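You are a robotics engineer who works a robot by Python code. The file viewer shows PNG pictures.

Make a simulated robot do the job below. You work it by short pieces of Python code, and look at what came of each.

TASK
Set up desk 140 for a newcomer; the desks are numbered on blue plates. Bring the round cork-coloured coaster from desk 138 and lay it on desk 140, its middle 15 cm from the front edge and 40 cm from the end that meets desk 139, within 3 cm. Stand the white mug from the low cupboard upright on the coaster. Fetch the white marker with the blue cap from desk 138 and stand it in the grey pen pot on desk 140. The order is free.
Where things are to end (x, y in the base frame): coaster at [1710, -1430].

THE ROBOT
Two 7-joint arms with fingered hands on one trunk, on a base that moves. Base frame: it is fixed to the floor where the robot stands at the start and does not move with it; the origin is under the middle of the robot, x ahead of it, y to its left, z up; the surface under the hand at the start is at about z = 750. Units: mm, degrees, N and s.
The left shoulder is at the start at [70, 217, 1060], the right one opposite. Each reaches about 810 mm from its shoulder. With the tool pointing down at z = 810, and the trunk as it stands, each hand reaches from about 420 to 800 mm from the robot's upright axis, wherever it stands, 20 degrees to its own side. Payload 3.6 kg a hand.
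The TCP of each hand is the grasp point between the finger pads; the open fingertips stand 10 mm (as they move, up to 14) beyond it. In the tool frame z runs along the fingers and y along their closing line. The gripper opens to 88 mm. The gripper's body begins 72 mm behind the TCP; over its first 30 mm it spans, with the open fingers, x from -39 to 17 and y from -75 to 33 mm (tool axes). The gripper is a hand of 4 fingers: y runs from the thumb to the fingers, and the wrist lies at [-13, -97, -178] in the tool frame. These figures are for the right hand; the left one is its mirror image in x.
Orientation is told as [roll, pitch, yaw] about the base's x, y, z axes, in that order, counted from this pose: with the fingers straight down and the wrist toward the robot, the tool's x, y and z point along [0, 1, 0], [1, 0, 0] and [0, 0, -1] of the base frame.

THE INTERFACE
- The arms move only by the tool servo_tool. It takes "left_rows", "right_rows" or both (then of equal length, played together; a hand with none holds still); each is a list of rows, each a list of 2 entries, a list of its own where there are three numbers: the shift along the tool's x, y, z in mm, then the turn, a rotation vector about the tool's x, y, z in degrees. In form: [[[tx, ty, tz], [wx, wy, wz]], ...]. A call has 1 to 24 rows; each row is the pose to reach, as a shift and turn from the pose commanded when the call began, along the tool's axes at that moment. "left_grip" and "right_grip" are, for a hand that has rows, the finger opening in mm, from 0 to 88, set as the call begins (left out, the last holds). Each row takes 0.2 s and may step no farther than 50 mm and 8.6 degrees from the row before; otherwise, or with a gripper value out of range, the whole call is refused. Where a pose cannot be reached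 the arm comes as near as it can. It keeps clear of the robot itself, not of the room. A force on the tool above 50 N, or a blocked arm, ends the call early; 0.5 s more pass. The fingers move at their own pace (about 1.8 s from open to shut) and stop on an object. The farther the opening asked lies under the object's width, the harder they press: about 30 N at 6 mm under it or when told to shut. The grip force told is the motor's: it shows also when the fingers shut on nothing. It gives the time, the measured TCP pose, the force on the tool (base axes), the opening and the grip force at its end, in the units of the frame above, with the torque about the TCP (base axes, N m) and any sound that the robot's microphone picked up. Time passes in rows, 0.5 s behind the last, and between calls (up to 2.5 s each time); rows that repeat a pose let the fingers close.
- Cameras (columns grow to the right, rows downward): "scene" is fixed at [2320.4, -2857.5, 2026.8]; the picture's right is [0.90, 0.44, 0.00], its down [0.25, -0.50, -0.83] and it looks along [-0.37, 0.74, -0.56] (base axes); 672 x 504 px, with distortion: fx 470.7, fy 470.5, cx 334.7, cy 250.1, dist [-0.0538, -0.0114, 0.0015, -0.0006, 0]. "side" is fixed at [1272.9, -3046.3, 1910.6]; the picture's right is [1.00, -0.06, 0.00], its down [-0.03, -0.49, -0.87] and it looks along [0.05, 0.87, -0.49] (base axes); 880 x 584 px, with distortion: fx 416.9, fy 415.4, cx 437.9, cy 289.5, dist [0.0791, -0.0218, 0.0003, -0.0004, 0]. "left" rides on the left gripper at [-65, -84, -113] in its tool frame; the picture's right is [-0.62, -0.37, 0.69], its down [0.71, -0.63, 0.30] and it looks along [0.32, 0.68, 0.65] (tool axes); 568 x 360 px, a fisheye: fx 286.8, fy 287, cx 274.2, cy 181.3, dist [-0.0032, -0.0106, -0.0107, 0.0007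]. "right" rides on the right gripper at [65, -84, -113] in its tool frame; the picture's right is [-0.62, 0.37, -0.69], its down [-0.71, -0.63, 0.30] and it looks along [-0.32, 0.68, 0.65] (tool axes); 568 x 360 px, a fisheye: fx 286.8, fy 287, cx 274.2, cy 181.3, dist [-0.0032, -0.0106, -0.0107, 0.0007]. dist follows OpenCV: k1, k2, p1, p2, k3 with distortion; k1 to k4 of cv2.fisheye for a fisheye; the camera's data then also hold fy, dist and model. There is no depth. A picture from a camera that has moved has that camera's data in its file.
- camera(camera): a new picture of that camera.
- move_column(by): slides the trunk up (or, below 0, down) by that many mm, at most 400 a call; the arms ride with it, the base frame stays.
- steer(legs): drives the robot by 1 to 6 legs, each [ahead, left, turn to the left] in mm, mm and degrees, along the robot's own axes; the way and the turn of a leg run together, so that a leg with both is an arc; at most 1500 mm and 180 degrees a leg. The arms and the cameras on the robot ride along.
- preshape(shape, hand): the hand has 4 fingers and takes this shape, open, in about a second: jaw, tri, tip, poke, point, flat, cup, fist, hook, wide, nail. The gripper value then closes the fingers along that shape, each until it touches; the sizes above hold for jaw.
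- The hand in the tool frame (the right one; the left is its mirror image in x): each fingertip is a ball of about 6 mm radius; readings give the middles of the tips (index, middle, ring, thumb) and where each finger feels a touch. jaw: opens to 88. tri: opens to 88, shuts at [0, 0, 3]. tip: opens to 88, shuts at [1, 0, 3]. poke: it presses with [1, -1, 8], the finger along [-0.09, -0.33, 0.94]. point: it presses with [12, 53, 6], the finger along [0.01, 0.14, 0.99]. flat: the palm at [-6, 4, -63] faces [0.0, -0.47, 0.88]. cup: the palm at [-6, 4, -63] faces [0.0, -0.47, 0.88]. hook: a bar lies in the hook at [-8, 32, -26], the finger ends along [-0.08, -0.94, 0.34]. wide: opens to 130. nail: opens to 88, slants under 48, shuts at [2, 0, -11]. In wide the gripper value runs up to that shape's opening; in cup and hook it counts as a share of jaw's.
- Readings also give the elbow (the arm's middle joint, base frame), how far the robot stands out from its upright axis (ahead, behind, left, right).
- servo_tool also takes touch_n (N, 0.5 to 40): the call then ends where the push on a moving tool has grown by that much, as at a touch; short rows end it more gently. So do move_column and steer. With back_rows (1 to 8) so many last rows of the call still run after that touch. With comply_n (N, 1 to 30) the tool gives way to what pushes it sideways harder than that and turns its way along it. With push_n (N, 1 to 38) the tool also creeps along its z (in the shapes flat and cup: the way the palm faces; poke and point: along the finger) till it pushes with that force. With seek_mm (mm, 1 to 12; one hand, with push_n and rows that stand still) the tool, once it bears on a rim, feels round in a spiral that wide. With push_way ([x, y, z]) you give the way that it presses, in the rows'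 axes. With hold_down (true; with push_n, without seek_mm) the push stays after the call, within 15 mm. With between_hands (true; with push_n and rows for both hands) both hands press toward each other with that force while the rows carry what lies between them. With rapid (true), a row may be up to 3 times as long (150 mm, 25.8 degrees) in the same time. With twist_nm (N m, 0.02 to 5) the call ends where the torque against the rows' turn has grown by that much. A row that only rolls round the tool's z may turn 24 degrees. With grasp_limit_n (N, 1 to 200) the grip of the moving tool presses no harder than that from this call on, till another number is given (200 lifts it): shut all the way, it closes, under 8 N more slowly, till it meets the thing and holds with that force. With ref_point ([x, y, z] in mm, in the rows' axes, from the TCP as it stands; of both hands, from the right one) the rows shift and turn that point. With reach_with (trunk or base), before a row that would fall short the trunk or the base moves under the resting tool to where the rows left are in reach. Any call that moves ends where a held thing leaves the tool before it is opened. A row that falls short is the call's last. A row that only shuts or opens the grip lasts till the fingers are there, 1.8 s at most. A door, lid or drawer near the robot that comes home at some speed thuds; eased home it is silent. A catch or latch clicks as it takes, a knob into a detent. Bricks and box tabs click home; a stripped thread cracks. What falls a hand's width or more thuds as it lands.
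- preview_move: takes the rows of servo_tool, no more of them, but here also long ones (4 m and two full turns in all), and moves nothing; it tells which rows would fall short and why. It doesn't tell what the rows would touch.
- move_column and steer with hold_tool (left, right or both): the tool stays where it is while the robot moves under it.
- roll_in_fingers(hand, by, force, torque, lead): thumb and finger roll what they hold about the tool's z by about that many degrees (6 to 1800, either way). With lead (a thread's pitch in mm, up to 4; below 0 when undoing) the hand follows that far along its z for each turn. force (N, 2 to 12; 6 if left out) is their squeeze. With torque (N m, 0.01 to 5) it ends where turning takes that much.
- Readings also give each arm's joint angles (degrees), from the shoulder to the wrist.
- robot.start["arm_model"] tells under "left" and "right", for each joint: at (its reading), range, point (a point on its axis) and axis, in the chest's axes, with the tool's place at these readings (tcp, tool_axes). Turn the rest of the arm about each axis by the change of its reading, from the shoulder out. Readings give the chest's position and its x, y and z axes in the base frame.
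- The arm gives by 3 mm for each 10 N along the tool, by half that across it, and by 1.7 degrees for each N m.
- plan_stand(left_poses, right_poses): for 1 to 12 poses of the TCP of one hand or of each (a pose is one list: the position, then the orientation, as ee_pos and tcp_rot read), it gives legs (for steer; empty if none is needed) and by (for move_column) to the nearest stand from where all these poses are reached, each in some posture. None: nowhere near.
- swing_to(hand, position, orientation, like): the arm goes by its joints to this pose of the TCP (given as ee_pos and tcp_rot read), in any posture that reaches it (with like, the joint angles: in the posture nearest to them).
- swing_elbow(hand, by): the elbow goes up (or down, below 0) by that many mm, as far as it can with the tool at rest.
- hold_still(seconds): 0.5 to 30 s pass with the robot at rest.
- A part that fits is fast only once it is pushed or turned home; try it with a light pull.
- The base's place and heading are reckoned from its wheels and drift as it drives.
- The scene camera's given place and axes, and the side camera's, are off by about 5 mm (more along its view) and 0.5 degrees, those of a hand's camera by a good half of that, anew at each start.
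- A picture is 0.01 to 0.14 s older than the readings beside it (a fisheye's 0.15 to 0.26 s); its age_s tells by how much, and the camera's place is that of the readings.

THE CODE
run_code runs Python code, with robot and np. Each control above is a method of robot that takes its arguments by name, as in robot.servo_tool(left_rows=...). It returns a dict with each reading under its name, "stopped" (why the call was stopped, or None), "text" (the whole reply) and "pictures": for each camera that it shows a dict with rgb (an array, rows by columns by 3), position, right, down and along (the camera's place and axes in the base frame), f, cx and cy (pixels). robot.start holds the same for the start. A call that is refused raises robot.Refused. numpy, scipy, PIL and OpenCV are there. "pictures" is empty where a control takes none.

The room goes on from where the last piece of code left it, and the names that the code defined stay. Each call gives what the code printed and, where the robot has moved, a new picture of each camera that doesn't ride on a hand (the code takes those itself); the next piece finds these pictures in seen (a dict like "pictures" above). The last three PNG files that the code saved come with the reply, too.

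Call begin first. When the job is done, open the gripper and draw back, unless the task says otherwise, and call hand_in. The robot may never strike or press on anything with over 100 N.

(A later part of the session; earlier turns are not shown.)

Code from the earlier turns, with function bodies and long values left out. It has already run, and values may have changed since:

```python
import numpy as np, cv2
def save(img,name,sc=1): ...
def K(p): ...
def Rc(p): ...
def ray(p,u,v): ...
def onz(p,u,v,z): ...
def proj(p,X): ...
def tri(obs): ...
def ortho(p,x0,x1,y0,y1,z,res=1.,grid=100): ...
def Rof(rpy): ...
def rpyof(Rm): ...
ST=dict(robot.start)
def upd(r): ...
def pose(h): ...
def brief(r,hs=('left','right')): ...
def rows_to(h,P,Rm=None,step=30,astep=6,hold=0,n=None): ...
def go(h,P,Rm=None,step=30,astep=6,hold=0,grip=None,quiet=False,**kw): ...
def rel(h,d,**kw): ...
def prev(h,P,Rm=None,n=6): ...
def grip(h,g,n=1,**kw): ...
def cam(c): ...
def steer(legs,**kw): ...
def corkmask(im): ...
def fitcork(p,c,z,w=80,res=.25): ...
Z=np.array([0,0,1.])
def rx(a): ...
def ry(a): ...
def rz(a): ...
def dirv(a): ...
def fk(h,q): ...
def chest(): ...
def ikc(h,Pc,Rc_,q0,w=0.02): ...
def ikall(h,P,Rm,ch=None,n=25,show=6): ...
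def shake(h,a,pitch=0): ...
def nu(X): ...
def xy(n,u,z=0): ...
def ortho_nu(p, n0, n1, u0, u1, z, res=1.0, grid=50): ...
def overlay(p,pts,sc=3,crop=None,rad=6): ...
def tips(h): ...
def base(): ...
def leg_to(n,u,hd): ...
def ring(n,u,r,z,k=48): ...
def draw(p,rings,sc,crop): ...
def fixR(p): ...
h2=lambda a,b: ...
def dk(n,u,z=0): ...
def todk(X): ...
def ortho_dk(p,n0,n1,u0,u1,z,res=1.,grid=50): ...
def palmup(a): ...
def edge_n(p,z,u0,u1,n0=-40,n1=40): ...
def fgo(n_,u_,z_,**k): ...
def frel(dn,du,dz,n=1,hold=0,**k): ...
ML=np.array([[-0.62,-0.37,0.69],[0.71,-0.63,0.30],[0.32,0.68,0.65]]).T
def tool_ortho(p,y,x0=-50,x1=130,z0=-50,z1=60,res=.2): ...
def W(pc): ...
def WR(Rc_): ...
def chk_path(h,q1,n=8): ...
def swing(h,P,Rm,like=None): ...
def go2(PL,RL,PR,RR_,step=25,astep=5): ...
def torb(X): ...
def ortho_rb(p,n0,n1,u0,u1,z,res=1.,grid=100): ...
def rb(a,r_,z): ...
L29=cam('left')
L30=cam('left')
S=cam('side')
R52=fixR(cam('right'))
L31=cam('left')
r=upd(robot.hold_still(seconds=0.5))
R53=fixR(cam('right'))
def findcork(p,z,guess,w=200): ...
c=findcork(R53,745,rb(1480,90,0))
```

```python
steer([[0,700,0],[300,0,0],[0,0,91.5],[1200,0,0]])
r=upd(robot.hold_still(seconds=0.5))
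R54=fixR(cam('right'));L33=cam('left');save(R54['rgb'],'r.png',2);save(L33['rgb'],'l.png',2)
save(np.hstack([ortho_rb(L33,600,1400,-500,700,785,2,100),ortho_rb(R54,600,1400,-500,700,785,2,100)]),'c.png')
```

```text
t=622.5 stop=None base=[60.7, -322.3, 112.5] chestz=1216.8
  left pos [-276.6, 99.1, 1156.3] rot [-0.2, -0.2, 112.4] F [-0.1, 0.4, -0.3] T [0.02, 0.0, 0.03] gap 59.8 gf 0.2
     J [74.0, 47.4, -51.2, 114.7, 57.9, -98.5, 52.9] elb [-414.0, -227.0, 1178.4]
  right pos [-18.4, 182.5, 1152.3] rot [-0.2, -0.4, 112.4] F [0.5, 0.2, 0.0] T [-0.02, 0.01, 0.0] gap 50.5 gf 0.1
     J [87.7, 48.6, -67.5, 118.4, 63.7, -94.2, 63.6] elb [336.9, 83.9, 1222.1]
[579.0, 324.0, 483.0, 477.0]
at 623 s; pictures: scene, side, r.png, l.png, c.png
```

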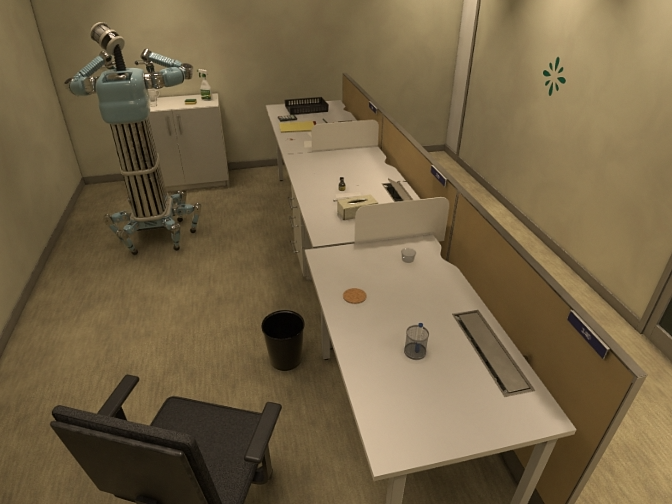

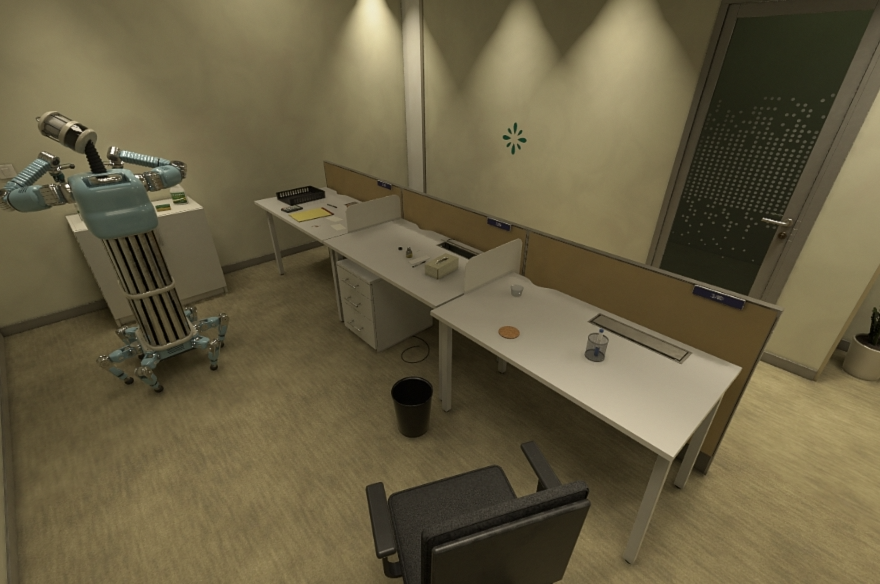

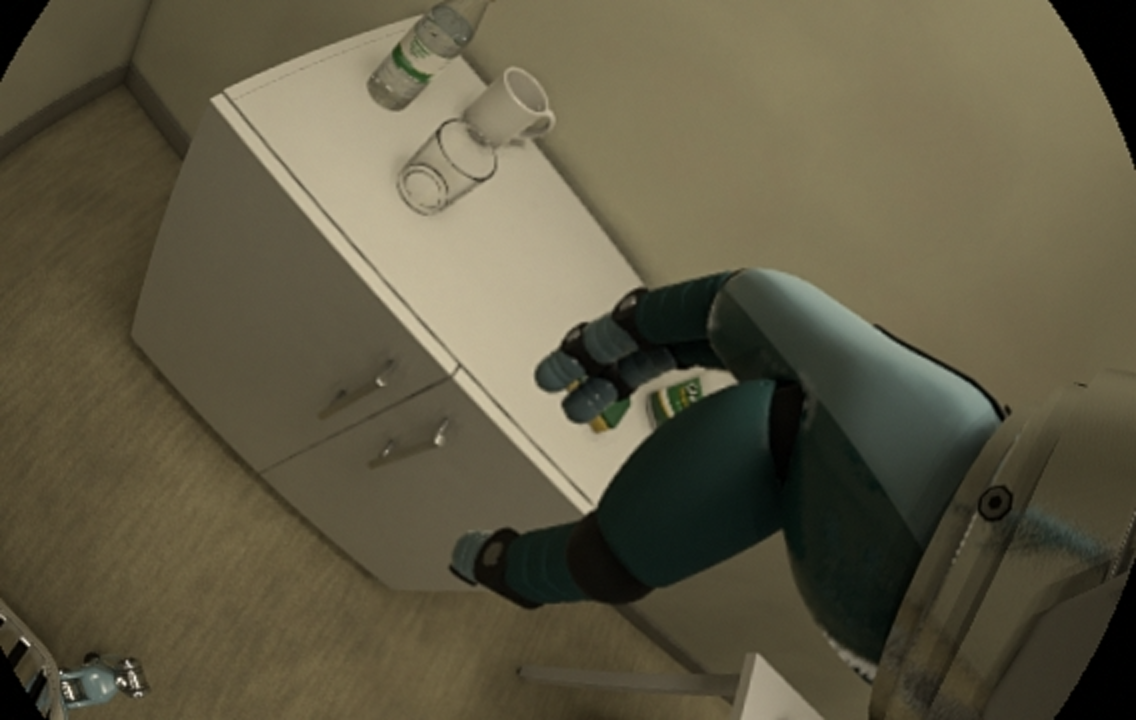

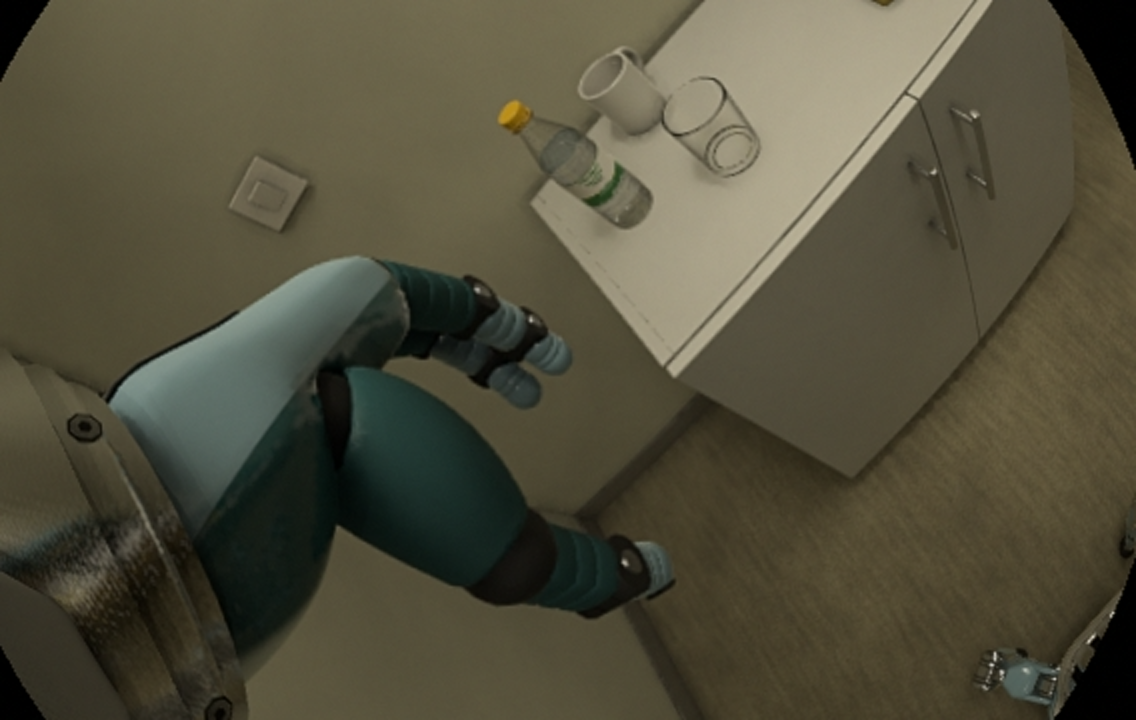

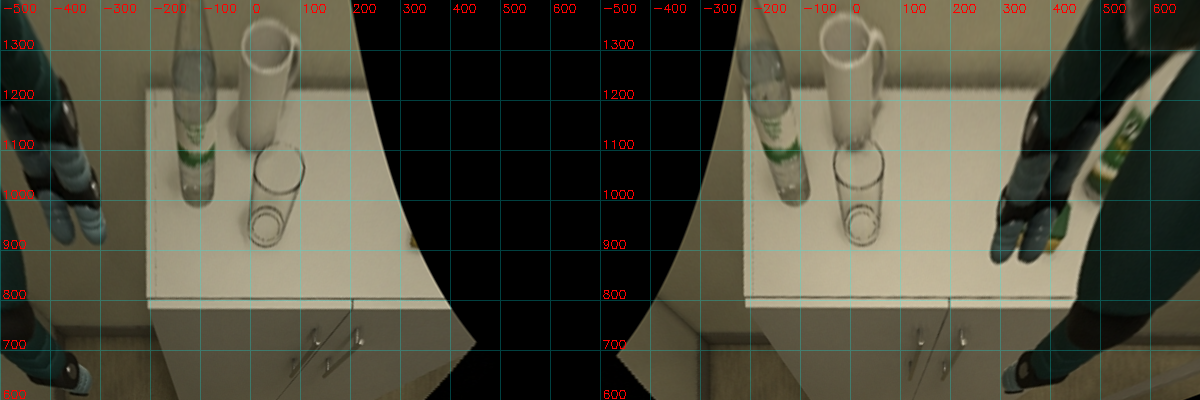

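```python
def fixL(p):
    q=dict(p);Rt=Rc(p)@np.linalg.inv(ML);q['position']=p['position']+Rt@np.array([2.6,-1.2,0.0]);return q
L33f=fixL(L33)
for nm,a,b in [('corner FL',(212,99),(676,377)),('door gap',(459,367),(905,93)),('mug rim',(526,90),(603,75)),('glass rim',(467,150),(694,107)),('glass bot',(424,188),(732,150)),('bottle bot',(392,88),(628,203)),('handle',(552,122),(628,50))]:
    X,e=tri([(R54,*h2(*a)),(L33f,*h2(*b))]);print(nm,torb(X),e)
save(R54['rgb'][0:120,170:310],'a.png',7);save(L33['rgb'][0:130,240:400],'b.png',7)
```

```text
corner FL [ 779.6 -203.9  792.1] [array([-1.2,  0.7]), array([-0.8, -1.1])]
door gap [793.2 195.4 795. ] [array([-0.1,  0.1]), array([-0.1, -0.1])]
mug rim [1100.8    4.6  898.3] [array([-0.3,  0.2]), array([-0.3, -0.3])]
glass rim [926.8  24.6 886.9] [array([-0.5,  0.3]), array([-0.4, -0.5])]
glass bot [926.   24.3 804.5] [array([-0.5,  0.3]), array([-0.4, -0.5])]
bottle bot [1000.7 -106.2  808.6] [array([-0.3,  0.2]), array([-0.2, -0.2])]
handle [1135.4   60.2  877.5] [array([-1. ,  0.5]), array([-0.7, -0.8])]
at 623 s; pictures: a.png, b.png
```

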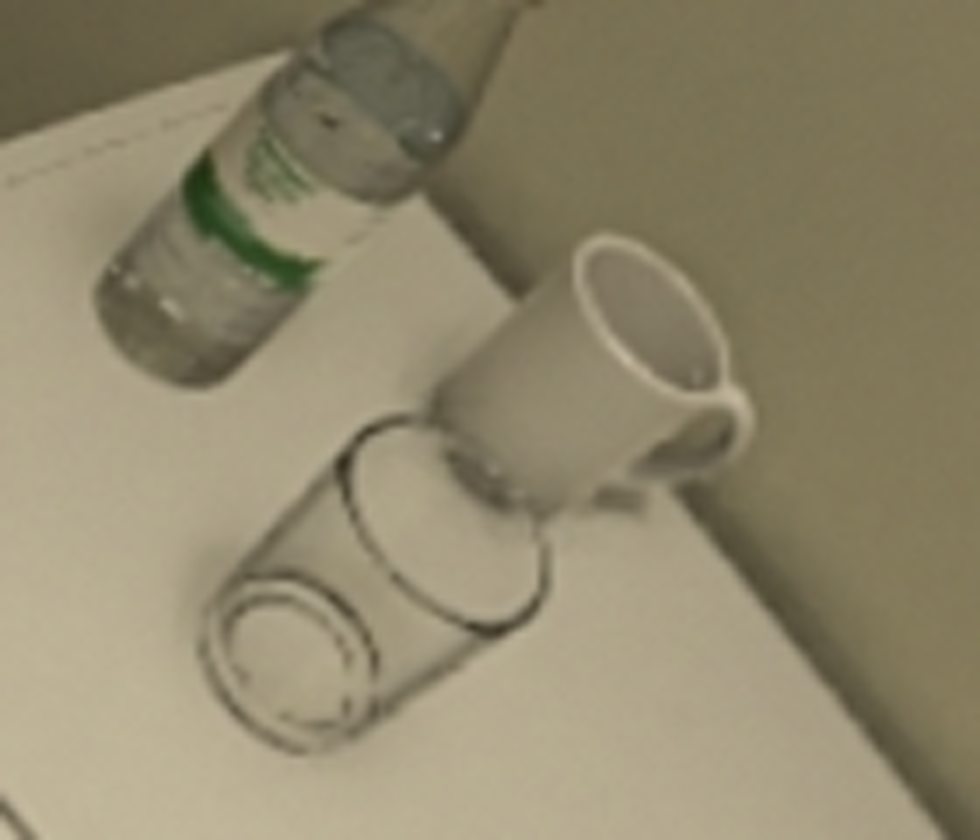

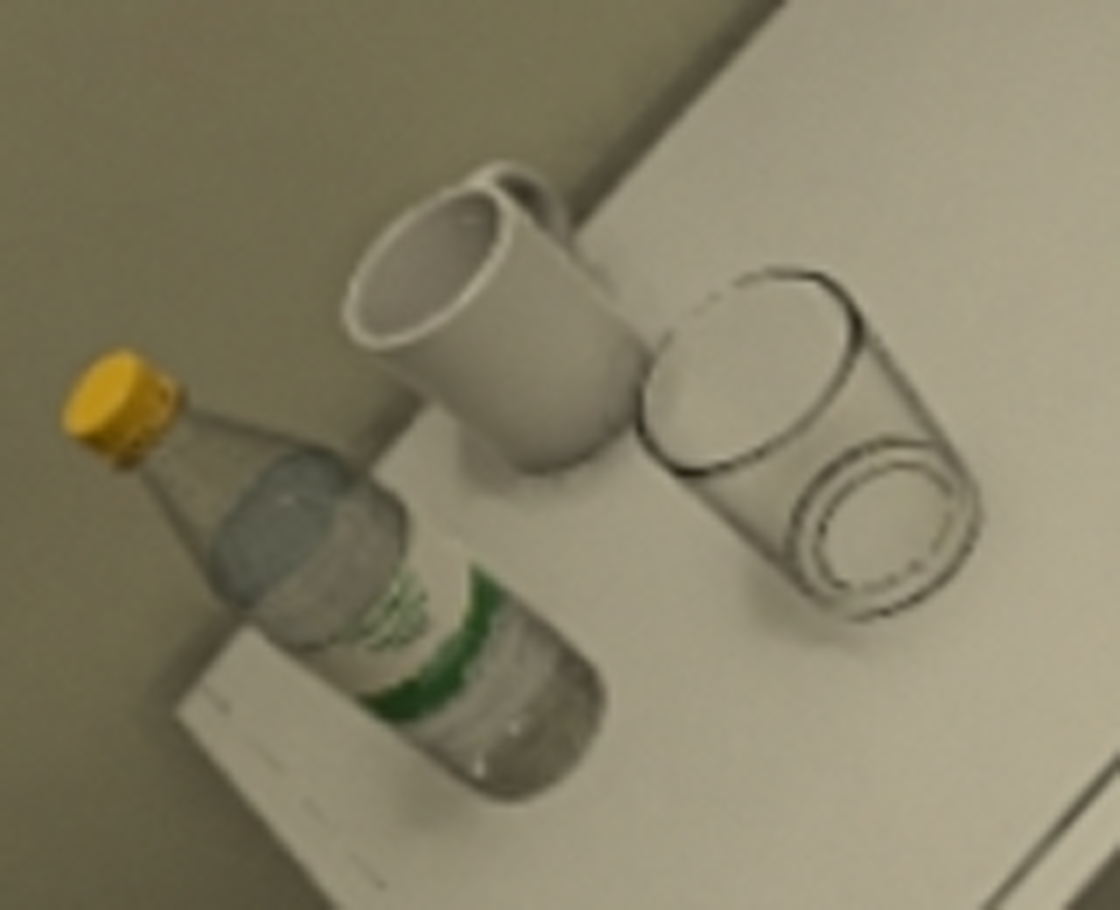

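```python
steer([[0,145,0],[385,0,0]])
r=upd(robot.preshape(shape='wide',hand='right'))
hd=ST['robot x, y, heading'][2]
Rm_=Rof([0,0,hd+28])
prev('right',rb(716,150,1080),Rm_);prev('right',rb(716,150,870),Rm_)
r=upd(robot.hold_still(seconds=0.5))
R55=fixR(cam('right'));L34=fixL(cam('left'));save(R55['rgb'],'r.png',2);save(L34['rgb'],'l.png',2)
save(np.hstack([ortho_rb(L34,450,900,-50,350,898,.8,50),ortho_rb(R55,450,900,-50,350,898,.8,50)]),'c.png')
```

```text
t=631.2 stop=None base=[-220.6, -28.2, 112.0] chestz=1216.4
  left pos [-555.9, 397.4, 1157.8] rot [-0.3, -0.3, 112.2] F [-0.8, -0.6, -0.3] T [-0.02, -0.02, 0.01] gap 59.8 gf 0.2
     J [74.0, 47.4, -51.2, 114.8, 57.9, -98.5, 52.9] elb [-699.6, 70.8, 1178.5]
  right pos [-297.7, 479.1, 1151.4] rot [-0.3, -0.3, 112.1] F [0.8, -0.1, -0.4] T [-0.01, -0.01, 0.0] gap 50.5 gf 0.0
     J [87.6, 48.6, -67.5, 118.4, 63.7, -94.2, 63.5] elb [54.0, 383.0, 1216.9]
[579.0, 324.0, 482.0, 478.0]
every row is in reach
right fingertips at the last pose, as now bent (base frame): [[-407.0, 732.0, 1092.0], [-397.0, 743.0, 1091.0], [-386.0, 752.0, 1092.0], [-295.0, 647.0, 1091.0]]
every row is in reach
right fingertips at the last pose, as now bent (base frame): [[-407.0, 732.0, 882.0], [-397.0, 742.0, 881.0], [-387.0, 752.0, 882.0], [-296.0, 647.0, 881.0]]
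at 633 s; pictures: scene, side, r.png, l.png, c.png
```

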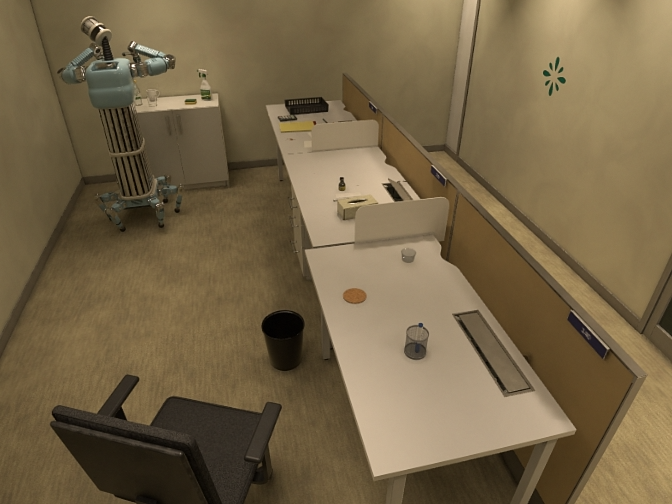

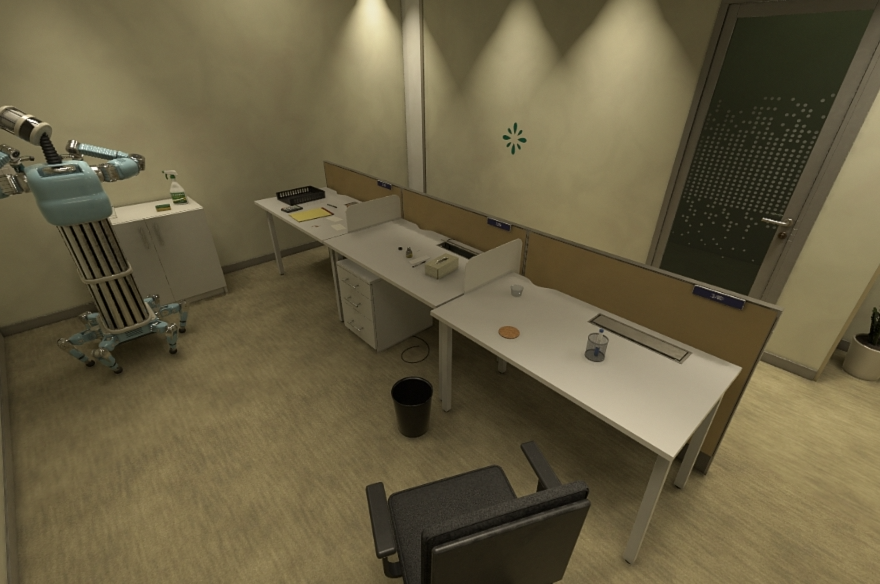

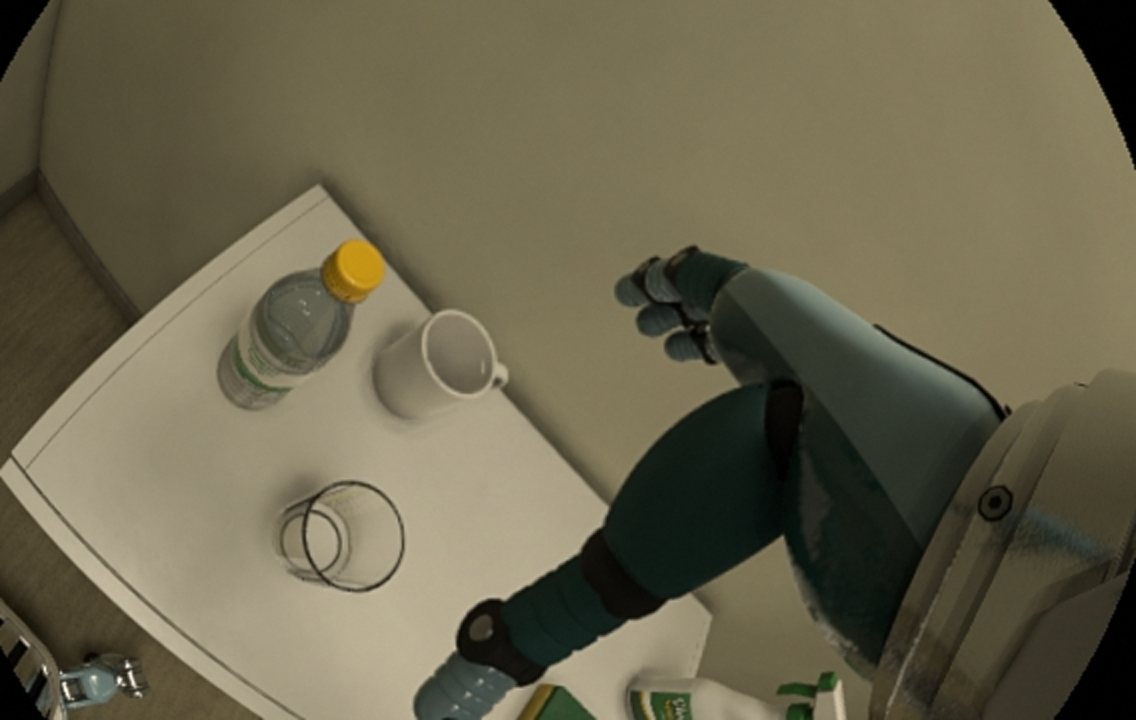

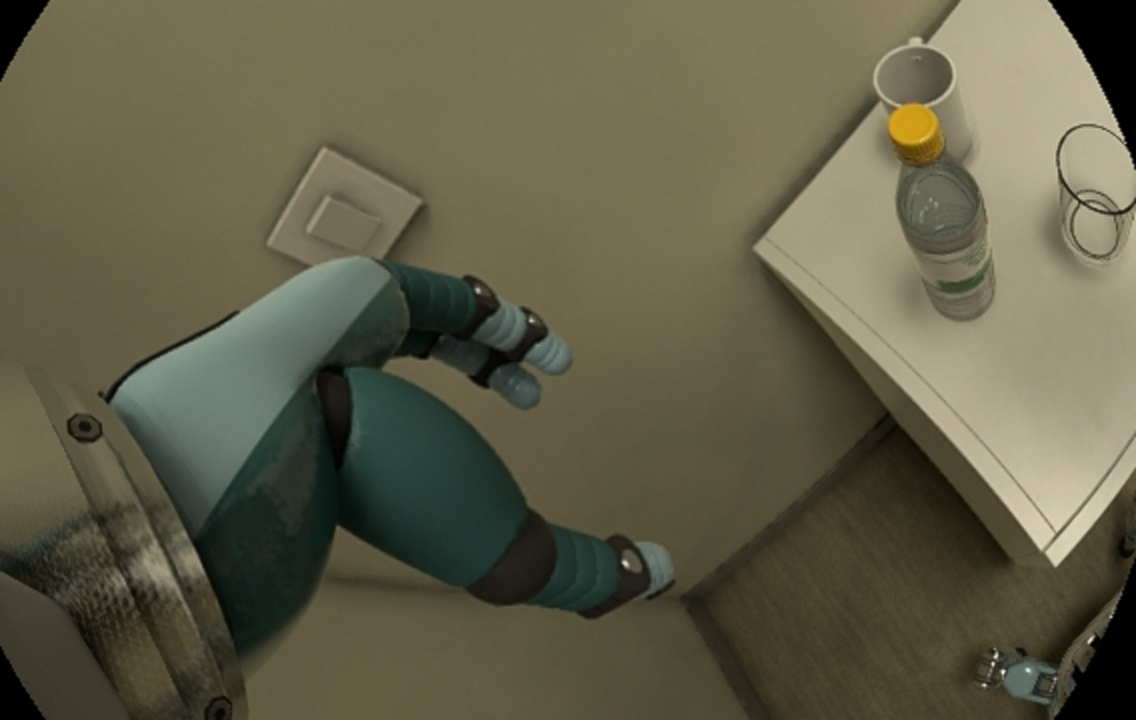

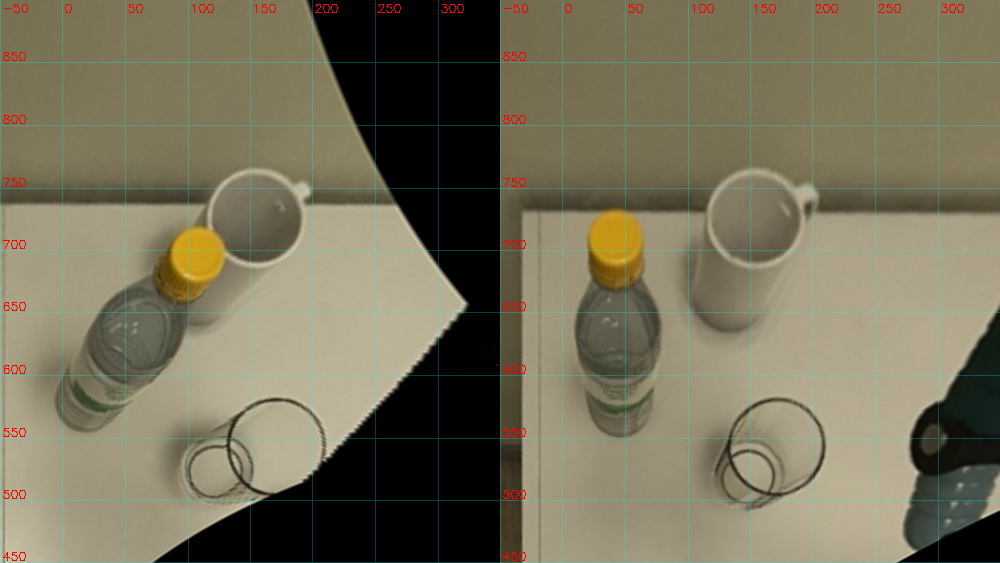

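```python
r=robot.hold_still(seconds=0.5)
print(r['text'])
import inspect
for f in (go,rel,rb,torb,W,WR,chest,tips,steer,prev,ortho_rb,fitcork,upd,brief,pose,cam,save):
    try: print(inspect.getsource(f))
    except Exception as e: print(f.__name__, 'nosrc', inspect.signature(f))
pR=cam('right'); pL=cam('left')
save(pR['rgb'],'r.png',2); save(pL['rgb'],'l.png',2)
```

```text
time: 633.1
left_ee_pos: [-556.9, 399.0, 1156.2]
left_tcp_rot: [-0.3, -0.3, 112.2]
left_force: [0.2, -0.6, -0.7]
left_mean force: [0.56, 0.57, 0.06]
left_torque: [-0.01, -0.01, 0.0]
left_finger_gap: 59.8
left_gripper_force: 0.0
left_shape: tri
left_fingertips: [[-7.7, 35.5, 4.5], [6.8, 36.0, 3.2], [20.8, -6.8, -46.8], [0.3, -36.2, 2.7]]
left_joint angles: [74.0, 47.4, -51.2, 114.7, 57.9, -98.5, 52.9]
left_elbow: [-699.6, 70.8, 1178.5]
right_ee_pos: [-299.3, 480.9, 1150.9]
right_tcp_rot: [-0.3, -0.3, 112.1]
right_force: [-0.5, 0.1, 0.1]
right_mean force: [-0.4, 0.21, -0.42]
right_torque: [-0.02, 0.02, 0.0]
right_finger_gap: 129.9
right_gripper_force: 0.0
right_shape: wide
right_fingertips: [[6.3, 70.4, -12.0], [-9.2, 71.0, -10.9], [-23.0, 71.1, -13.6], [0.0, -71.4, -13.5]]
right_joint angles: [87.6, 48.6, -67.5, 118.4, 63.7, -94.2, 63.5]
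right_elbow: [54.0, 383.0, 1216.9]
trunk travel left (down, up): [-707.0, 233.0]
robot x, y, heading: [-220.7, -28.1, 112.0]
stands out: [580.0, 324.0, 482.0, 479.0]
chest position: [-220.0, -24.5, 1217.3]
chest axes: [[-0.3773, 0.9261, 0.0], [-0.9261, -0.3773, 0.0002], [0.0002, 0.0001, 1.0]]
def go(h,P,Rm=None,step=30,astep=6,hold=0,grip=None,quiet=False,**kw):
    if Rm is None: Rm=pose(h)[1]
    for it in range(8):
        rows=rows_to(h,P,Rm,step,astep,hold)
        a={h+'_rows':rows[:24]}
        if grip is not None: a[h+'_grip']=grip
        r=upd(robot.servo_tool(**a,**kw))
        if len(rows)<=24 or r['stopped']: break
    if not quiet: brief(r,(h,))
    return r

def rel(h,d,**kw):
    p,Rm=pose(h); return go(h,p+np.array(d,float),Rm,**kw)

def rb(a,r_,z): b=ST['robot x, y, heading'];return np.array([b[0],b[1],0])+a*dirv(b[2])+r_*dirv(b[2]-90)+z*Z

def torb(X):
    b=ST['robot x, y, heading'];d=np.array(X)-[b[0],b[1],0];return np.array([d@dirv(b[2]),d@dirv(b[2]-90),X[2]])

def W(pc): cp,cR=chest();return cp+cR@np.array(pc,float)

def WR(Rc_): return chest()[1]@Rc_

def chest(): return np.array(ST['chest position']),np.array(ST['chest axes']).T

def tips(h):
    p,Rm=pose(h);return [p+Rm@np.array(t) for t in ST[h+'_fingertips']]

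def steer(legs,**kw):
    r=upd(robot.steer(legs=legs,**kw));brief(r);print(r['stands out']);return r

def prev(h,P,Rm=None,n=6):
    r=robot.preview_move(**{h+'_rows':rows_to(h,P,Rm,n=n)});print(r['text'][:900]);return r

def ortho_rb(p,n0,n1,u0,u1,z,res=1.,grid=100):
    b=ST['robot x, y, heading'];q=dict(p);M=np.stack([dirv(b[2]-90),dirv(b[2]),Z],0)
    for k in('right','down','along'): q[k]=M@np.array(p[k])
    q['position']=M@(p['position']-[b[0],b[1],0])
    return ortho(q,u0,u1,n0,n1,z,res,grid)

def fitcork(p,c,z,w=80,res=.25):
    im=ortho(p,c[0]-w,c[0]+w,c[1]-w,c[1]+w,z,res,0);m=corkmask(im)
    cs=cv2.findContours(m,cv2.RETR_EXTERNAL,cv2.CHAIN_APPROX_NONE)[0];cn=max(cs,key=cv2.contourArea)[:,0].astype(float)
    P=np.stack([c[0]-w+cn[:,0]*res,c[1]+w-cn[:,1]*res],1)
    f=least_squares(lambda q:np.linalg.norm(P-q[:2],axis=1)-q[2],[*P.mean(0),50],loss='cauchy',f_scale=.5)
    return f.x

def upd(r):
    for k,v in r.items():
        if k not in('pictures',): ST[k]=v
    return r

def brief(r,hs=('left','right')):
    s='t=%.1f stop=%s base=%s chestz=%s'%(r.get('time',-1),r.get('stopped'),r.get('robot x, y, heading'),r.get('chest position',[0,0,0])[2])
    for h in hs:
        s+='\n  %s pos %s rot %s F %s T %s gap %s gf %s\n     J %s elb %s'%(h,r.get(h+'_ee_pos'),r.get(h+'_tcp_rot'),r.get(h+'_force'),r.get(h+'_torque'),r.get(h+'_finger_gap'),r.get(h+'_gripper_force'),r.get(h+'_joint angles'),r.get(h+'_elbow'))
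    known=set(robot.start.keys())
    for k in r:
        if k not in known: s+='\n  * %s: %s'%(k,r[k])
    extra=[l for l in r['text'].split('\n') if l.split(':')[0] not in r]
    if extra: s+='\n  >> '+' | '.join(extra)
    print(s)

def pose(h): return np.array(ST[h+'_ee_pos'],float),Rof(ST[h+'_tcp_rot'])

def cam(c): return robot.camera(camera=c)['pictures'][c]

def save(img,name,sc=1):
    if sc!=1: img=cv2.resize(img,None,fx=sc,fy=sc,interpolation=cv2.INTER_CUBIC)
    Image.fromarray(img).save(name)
at 633 s; pictures: scene, side, r.png, l.png
```

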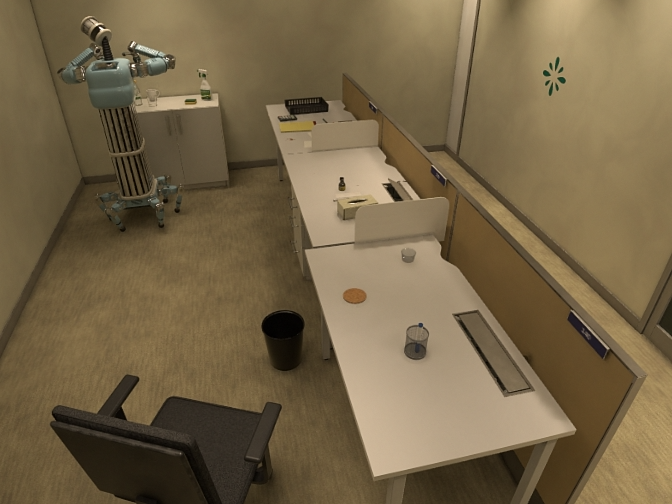

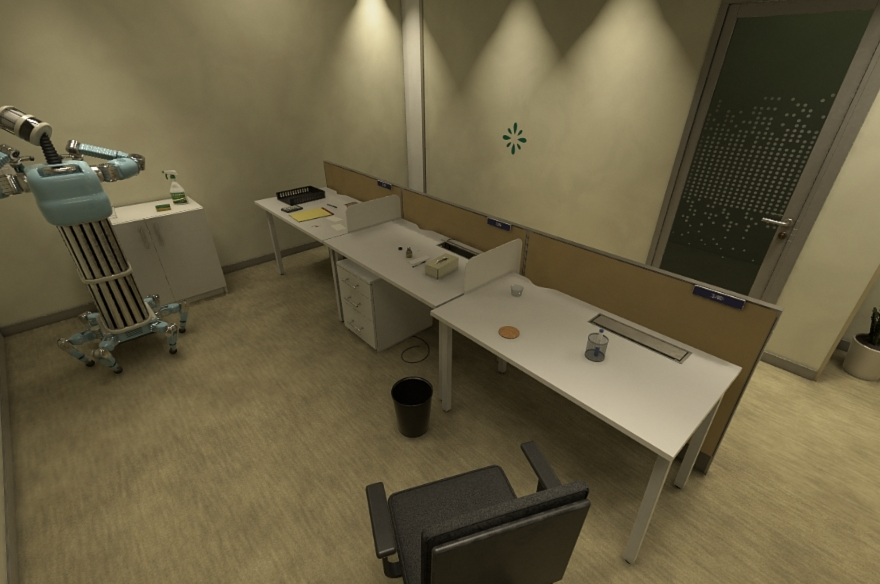

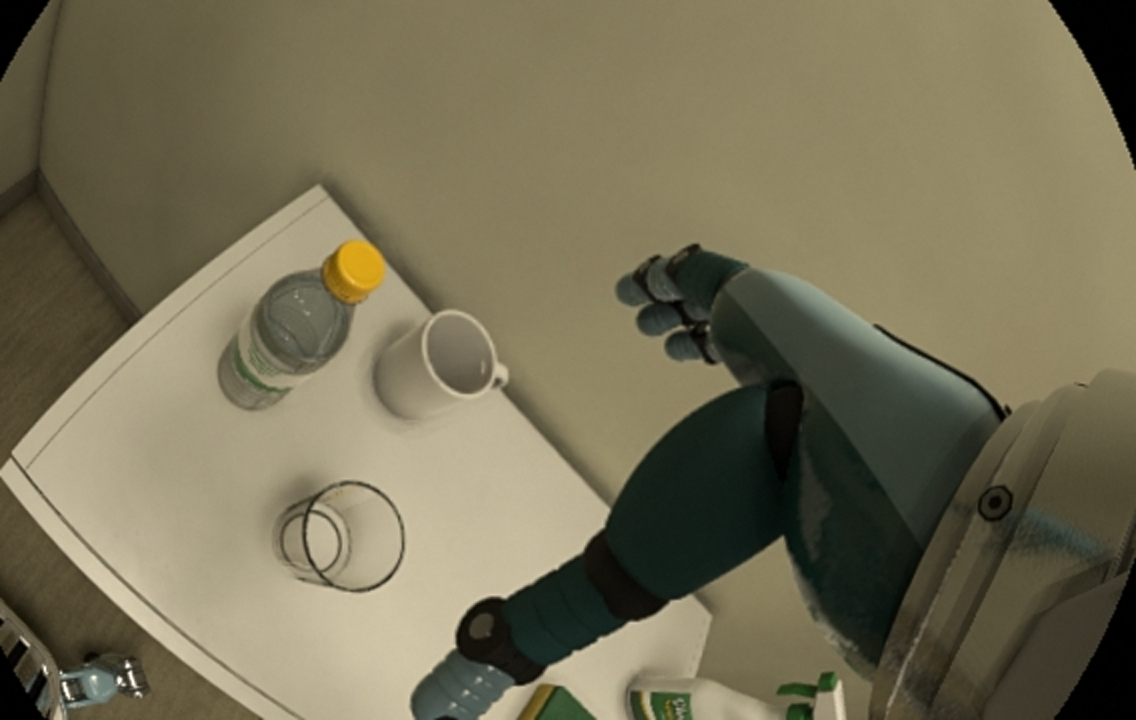

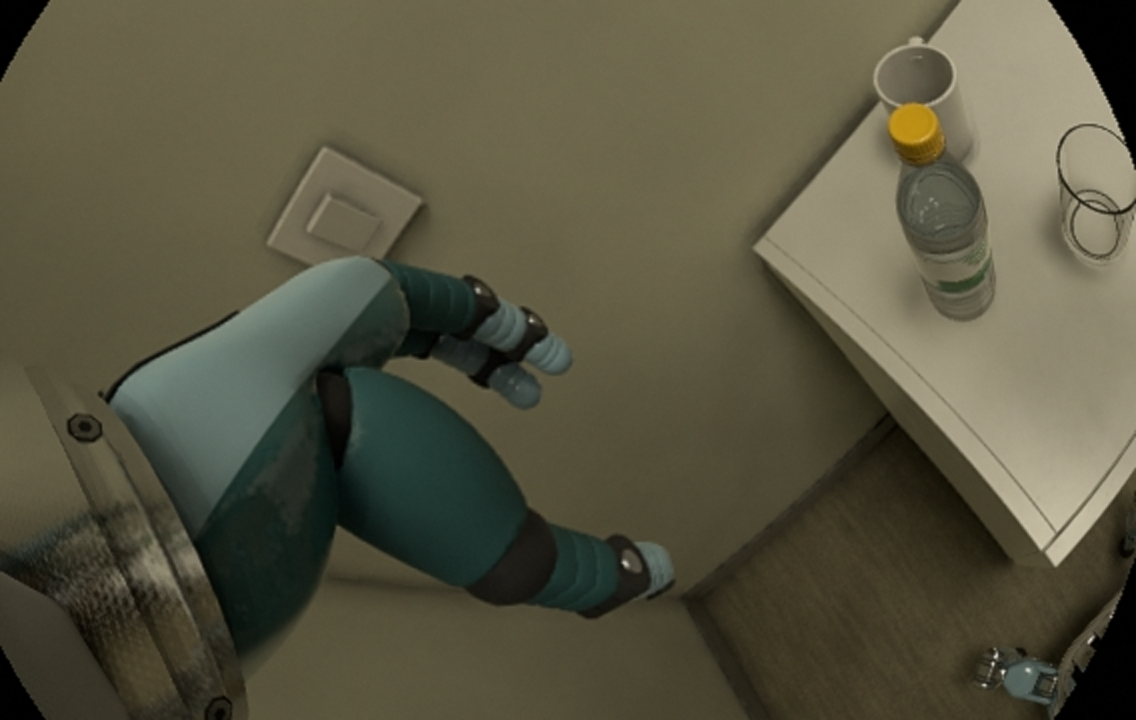

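```python
hd=ST['robot x, y, heading'][2]
Rm_=Rof([0,0,hd+28])
r=go('right',rb(720,154,1085),Rm_,step=25,astep=5,hold=2,grip=112)
upd(robot.hold_still(seconds=0.5))
print(ST['right_fingertips'],torb(pose('right')[0]))
pR2=fixR(cam('right')); pL2=fixL(cam('left'))
save(pR2['rgb'],'r.png',2); save(pL2['rgb'],'l.png',2)
a=ortho_rb(pR2,640,820,70,250,898,.3,20); b=ortho_rb(pL2,640,820,70,250,898,.3,20)
save(np.hstack([a,b]),'o.png')
```

```text
t=635.9 stop=None base=[-220.7, -28.1, 112.0] chestz=1218.4
  right pos [-347.6, 696.2, 1085.0] rot [0.2, 0.0, 140.2] F [0.2, -0.1, -0.4] T [0.0, -0.01, -0.02] gap 110.1 gf 0.1
     J [84.0, 24.7, -66.4, 50.6, 75.8, -65.6, -5.6] elb [-60.5, 400.5, 1202.6]
  * left_mean force: [0.21, -0.3, -0.01]
  * right_mean force: [-0.02, 0.74, -0.13]
  * right joints allow a turn about the tool's z of: [80.0, -20.0]
[[4.8, 61.9, -4.3], [-8.6, 61.5, -2.8], [-22.7, 62.1, -6.9], [-1.1, -62.4, -6.1]] [ 716.8  153.4 1085.3]
at 636 s; pictures: scene, side, r.png, l.png, o.png
```

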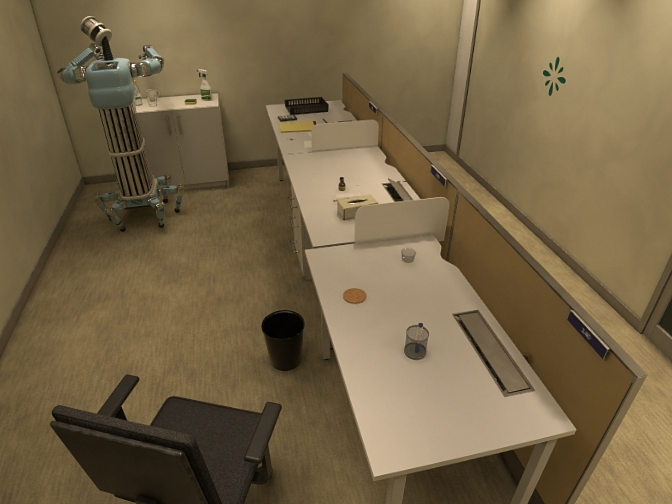

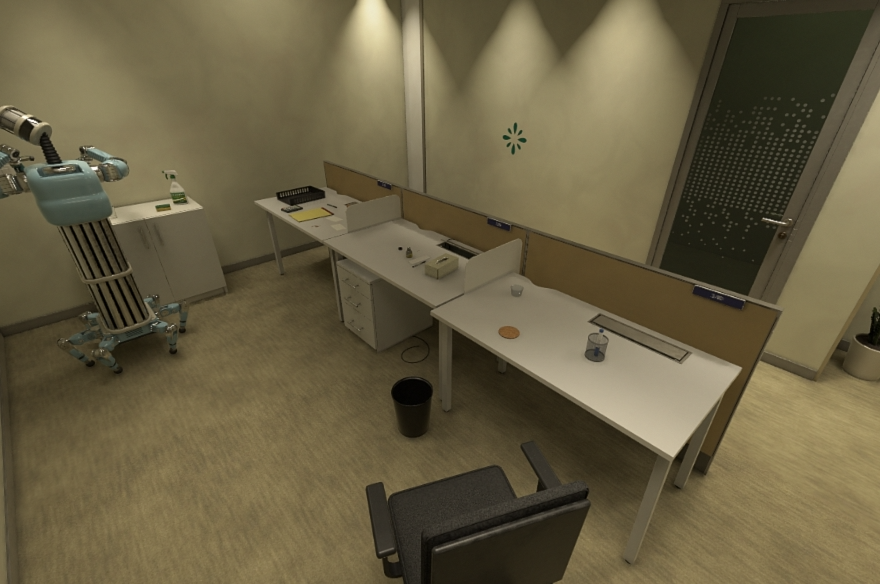

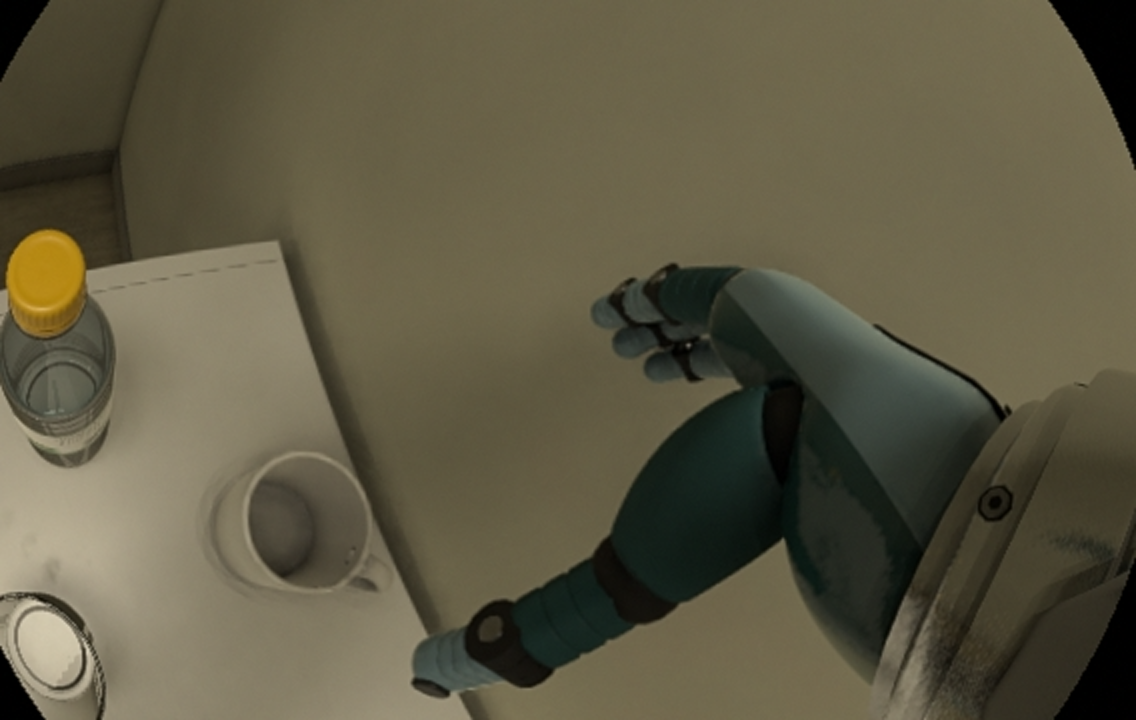

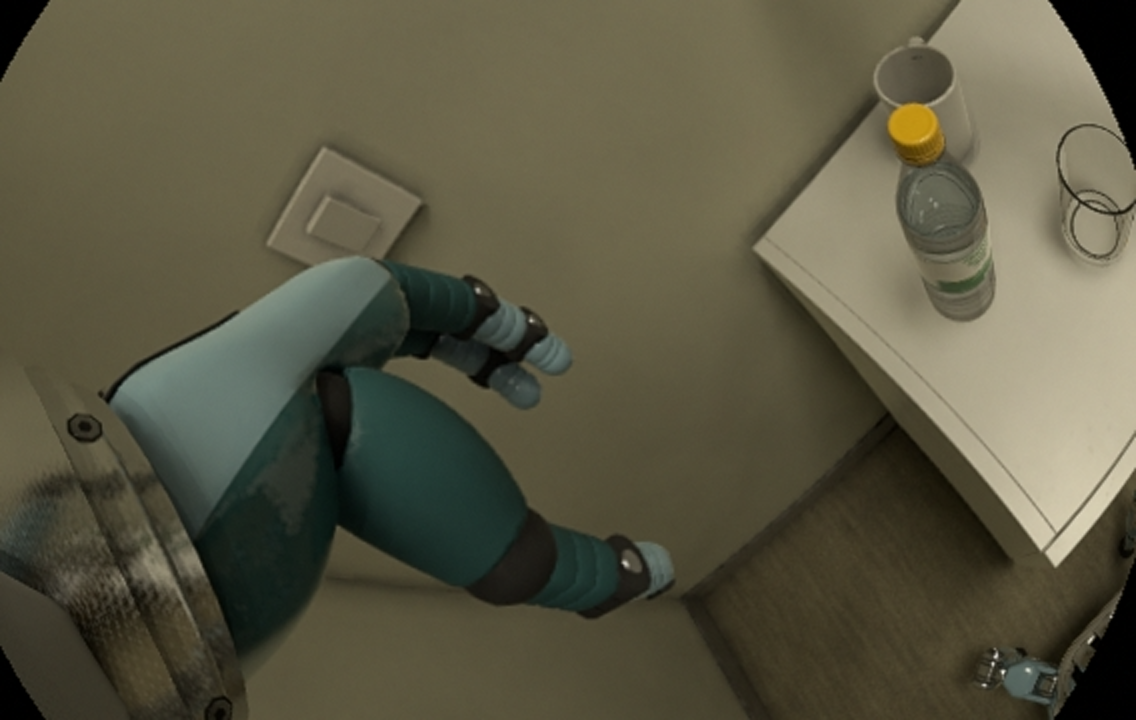

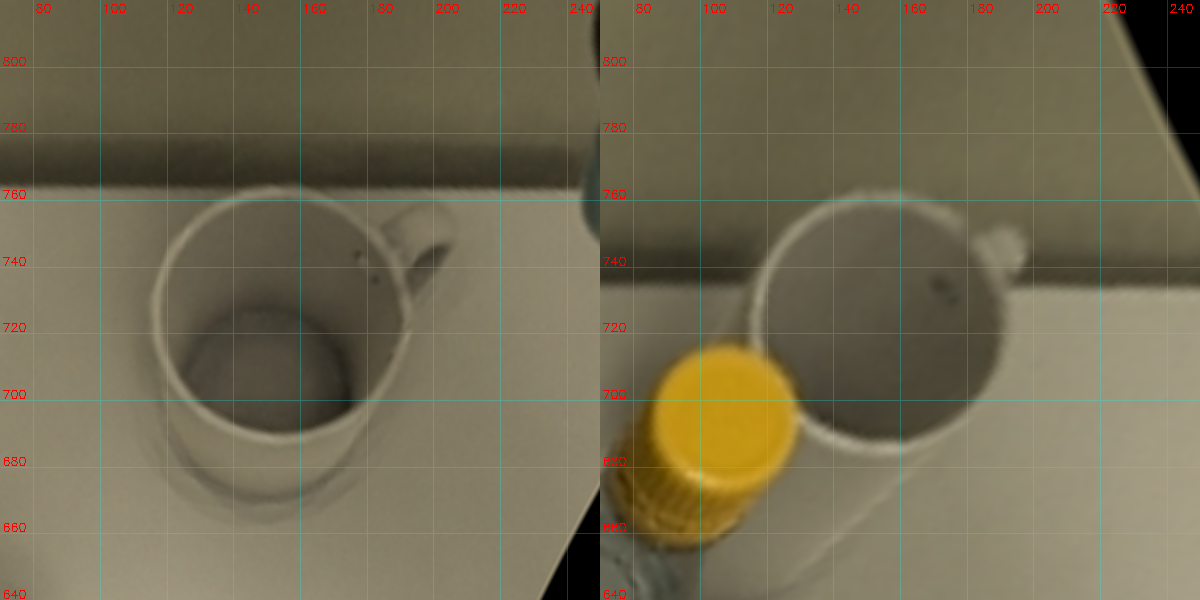

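```python
mc=rb(726,154.5,898)
xt=Rm_[:,0]
Pg=mc+3*xt
r=go('right',Pg+Z*40,Rm_,step=20,astep=5,hold=2)
upd(robot.hold_still(seconds=0.5))
print(ST['right_fingertips'],torb(pose('right')[0]))
pR2=fixR(cam('right')); pL2=fixL(cam('left'))
save(pR2['rgb'],'r.png',2); save(pL2['rgb'],'l.png',2)
a=ortho_rb(pR2,640,820,70,250,898,.3,20); b=ortho_rb(pL2,640,820,70,250,898,.3,20)
save(np.hstack([a,b]),'o.png')
print([torb(t).round() for t in tips('right')])
```

```text
t=638.6 stop=None base=[-220.7, -28.1, 112.0] chestz=1218.3
  right pos [-351.8, 704.4, 937.9] rot [-0.1, 0.3, 139.8] F [0.1, 0.5, -0.2] T [-0.01, -0.01, 0.03] gap 110.1 gf 0.1
     J [71.5, 18.7, -66.0, 39.5, 72.8, -51.4, -12.7] elb [-84.9, 387.2, 1143.4]
  * left_mean force: [0.16, 0.3, -0.09]
  * right_mean force: [-0.28, -0.21, -0.04]
  * right joints allow a turn about the tool's z of: [70.0, -10.0]
[[4.8, 61.9, -4.3], [-8.6, 61.5, -2.8], [-22.7, 62.1, -6.9], [-1.1, -62.4, -6.1]] [728.4 153.  937.7]
[array([781., 120., 942.]), array([787., 132., 940.]), array([794., 144., 944.]), array([674., 183., 944.])]
at 639 s; pictures: scene, side, r.png, l.png, o.png
```

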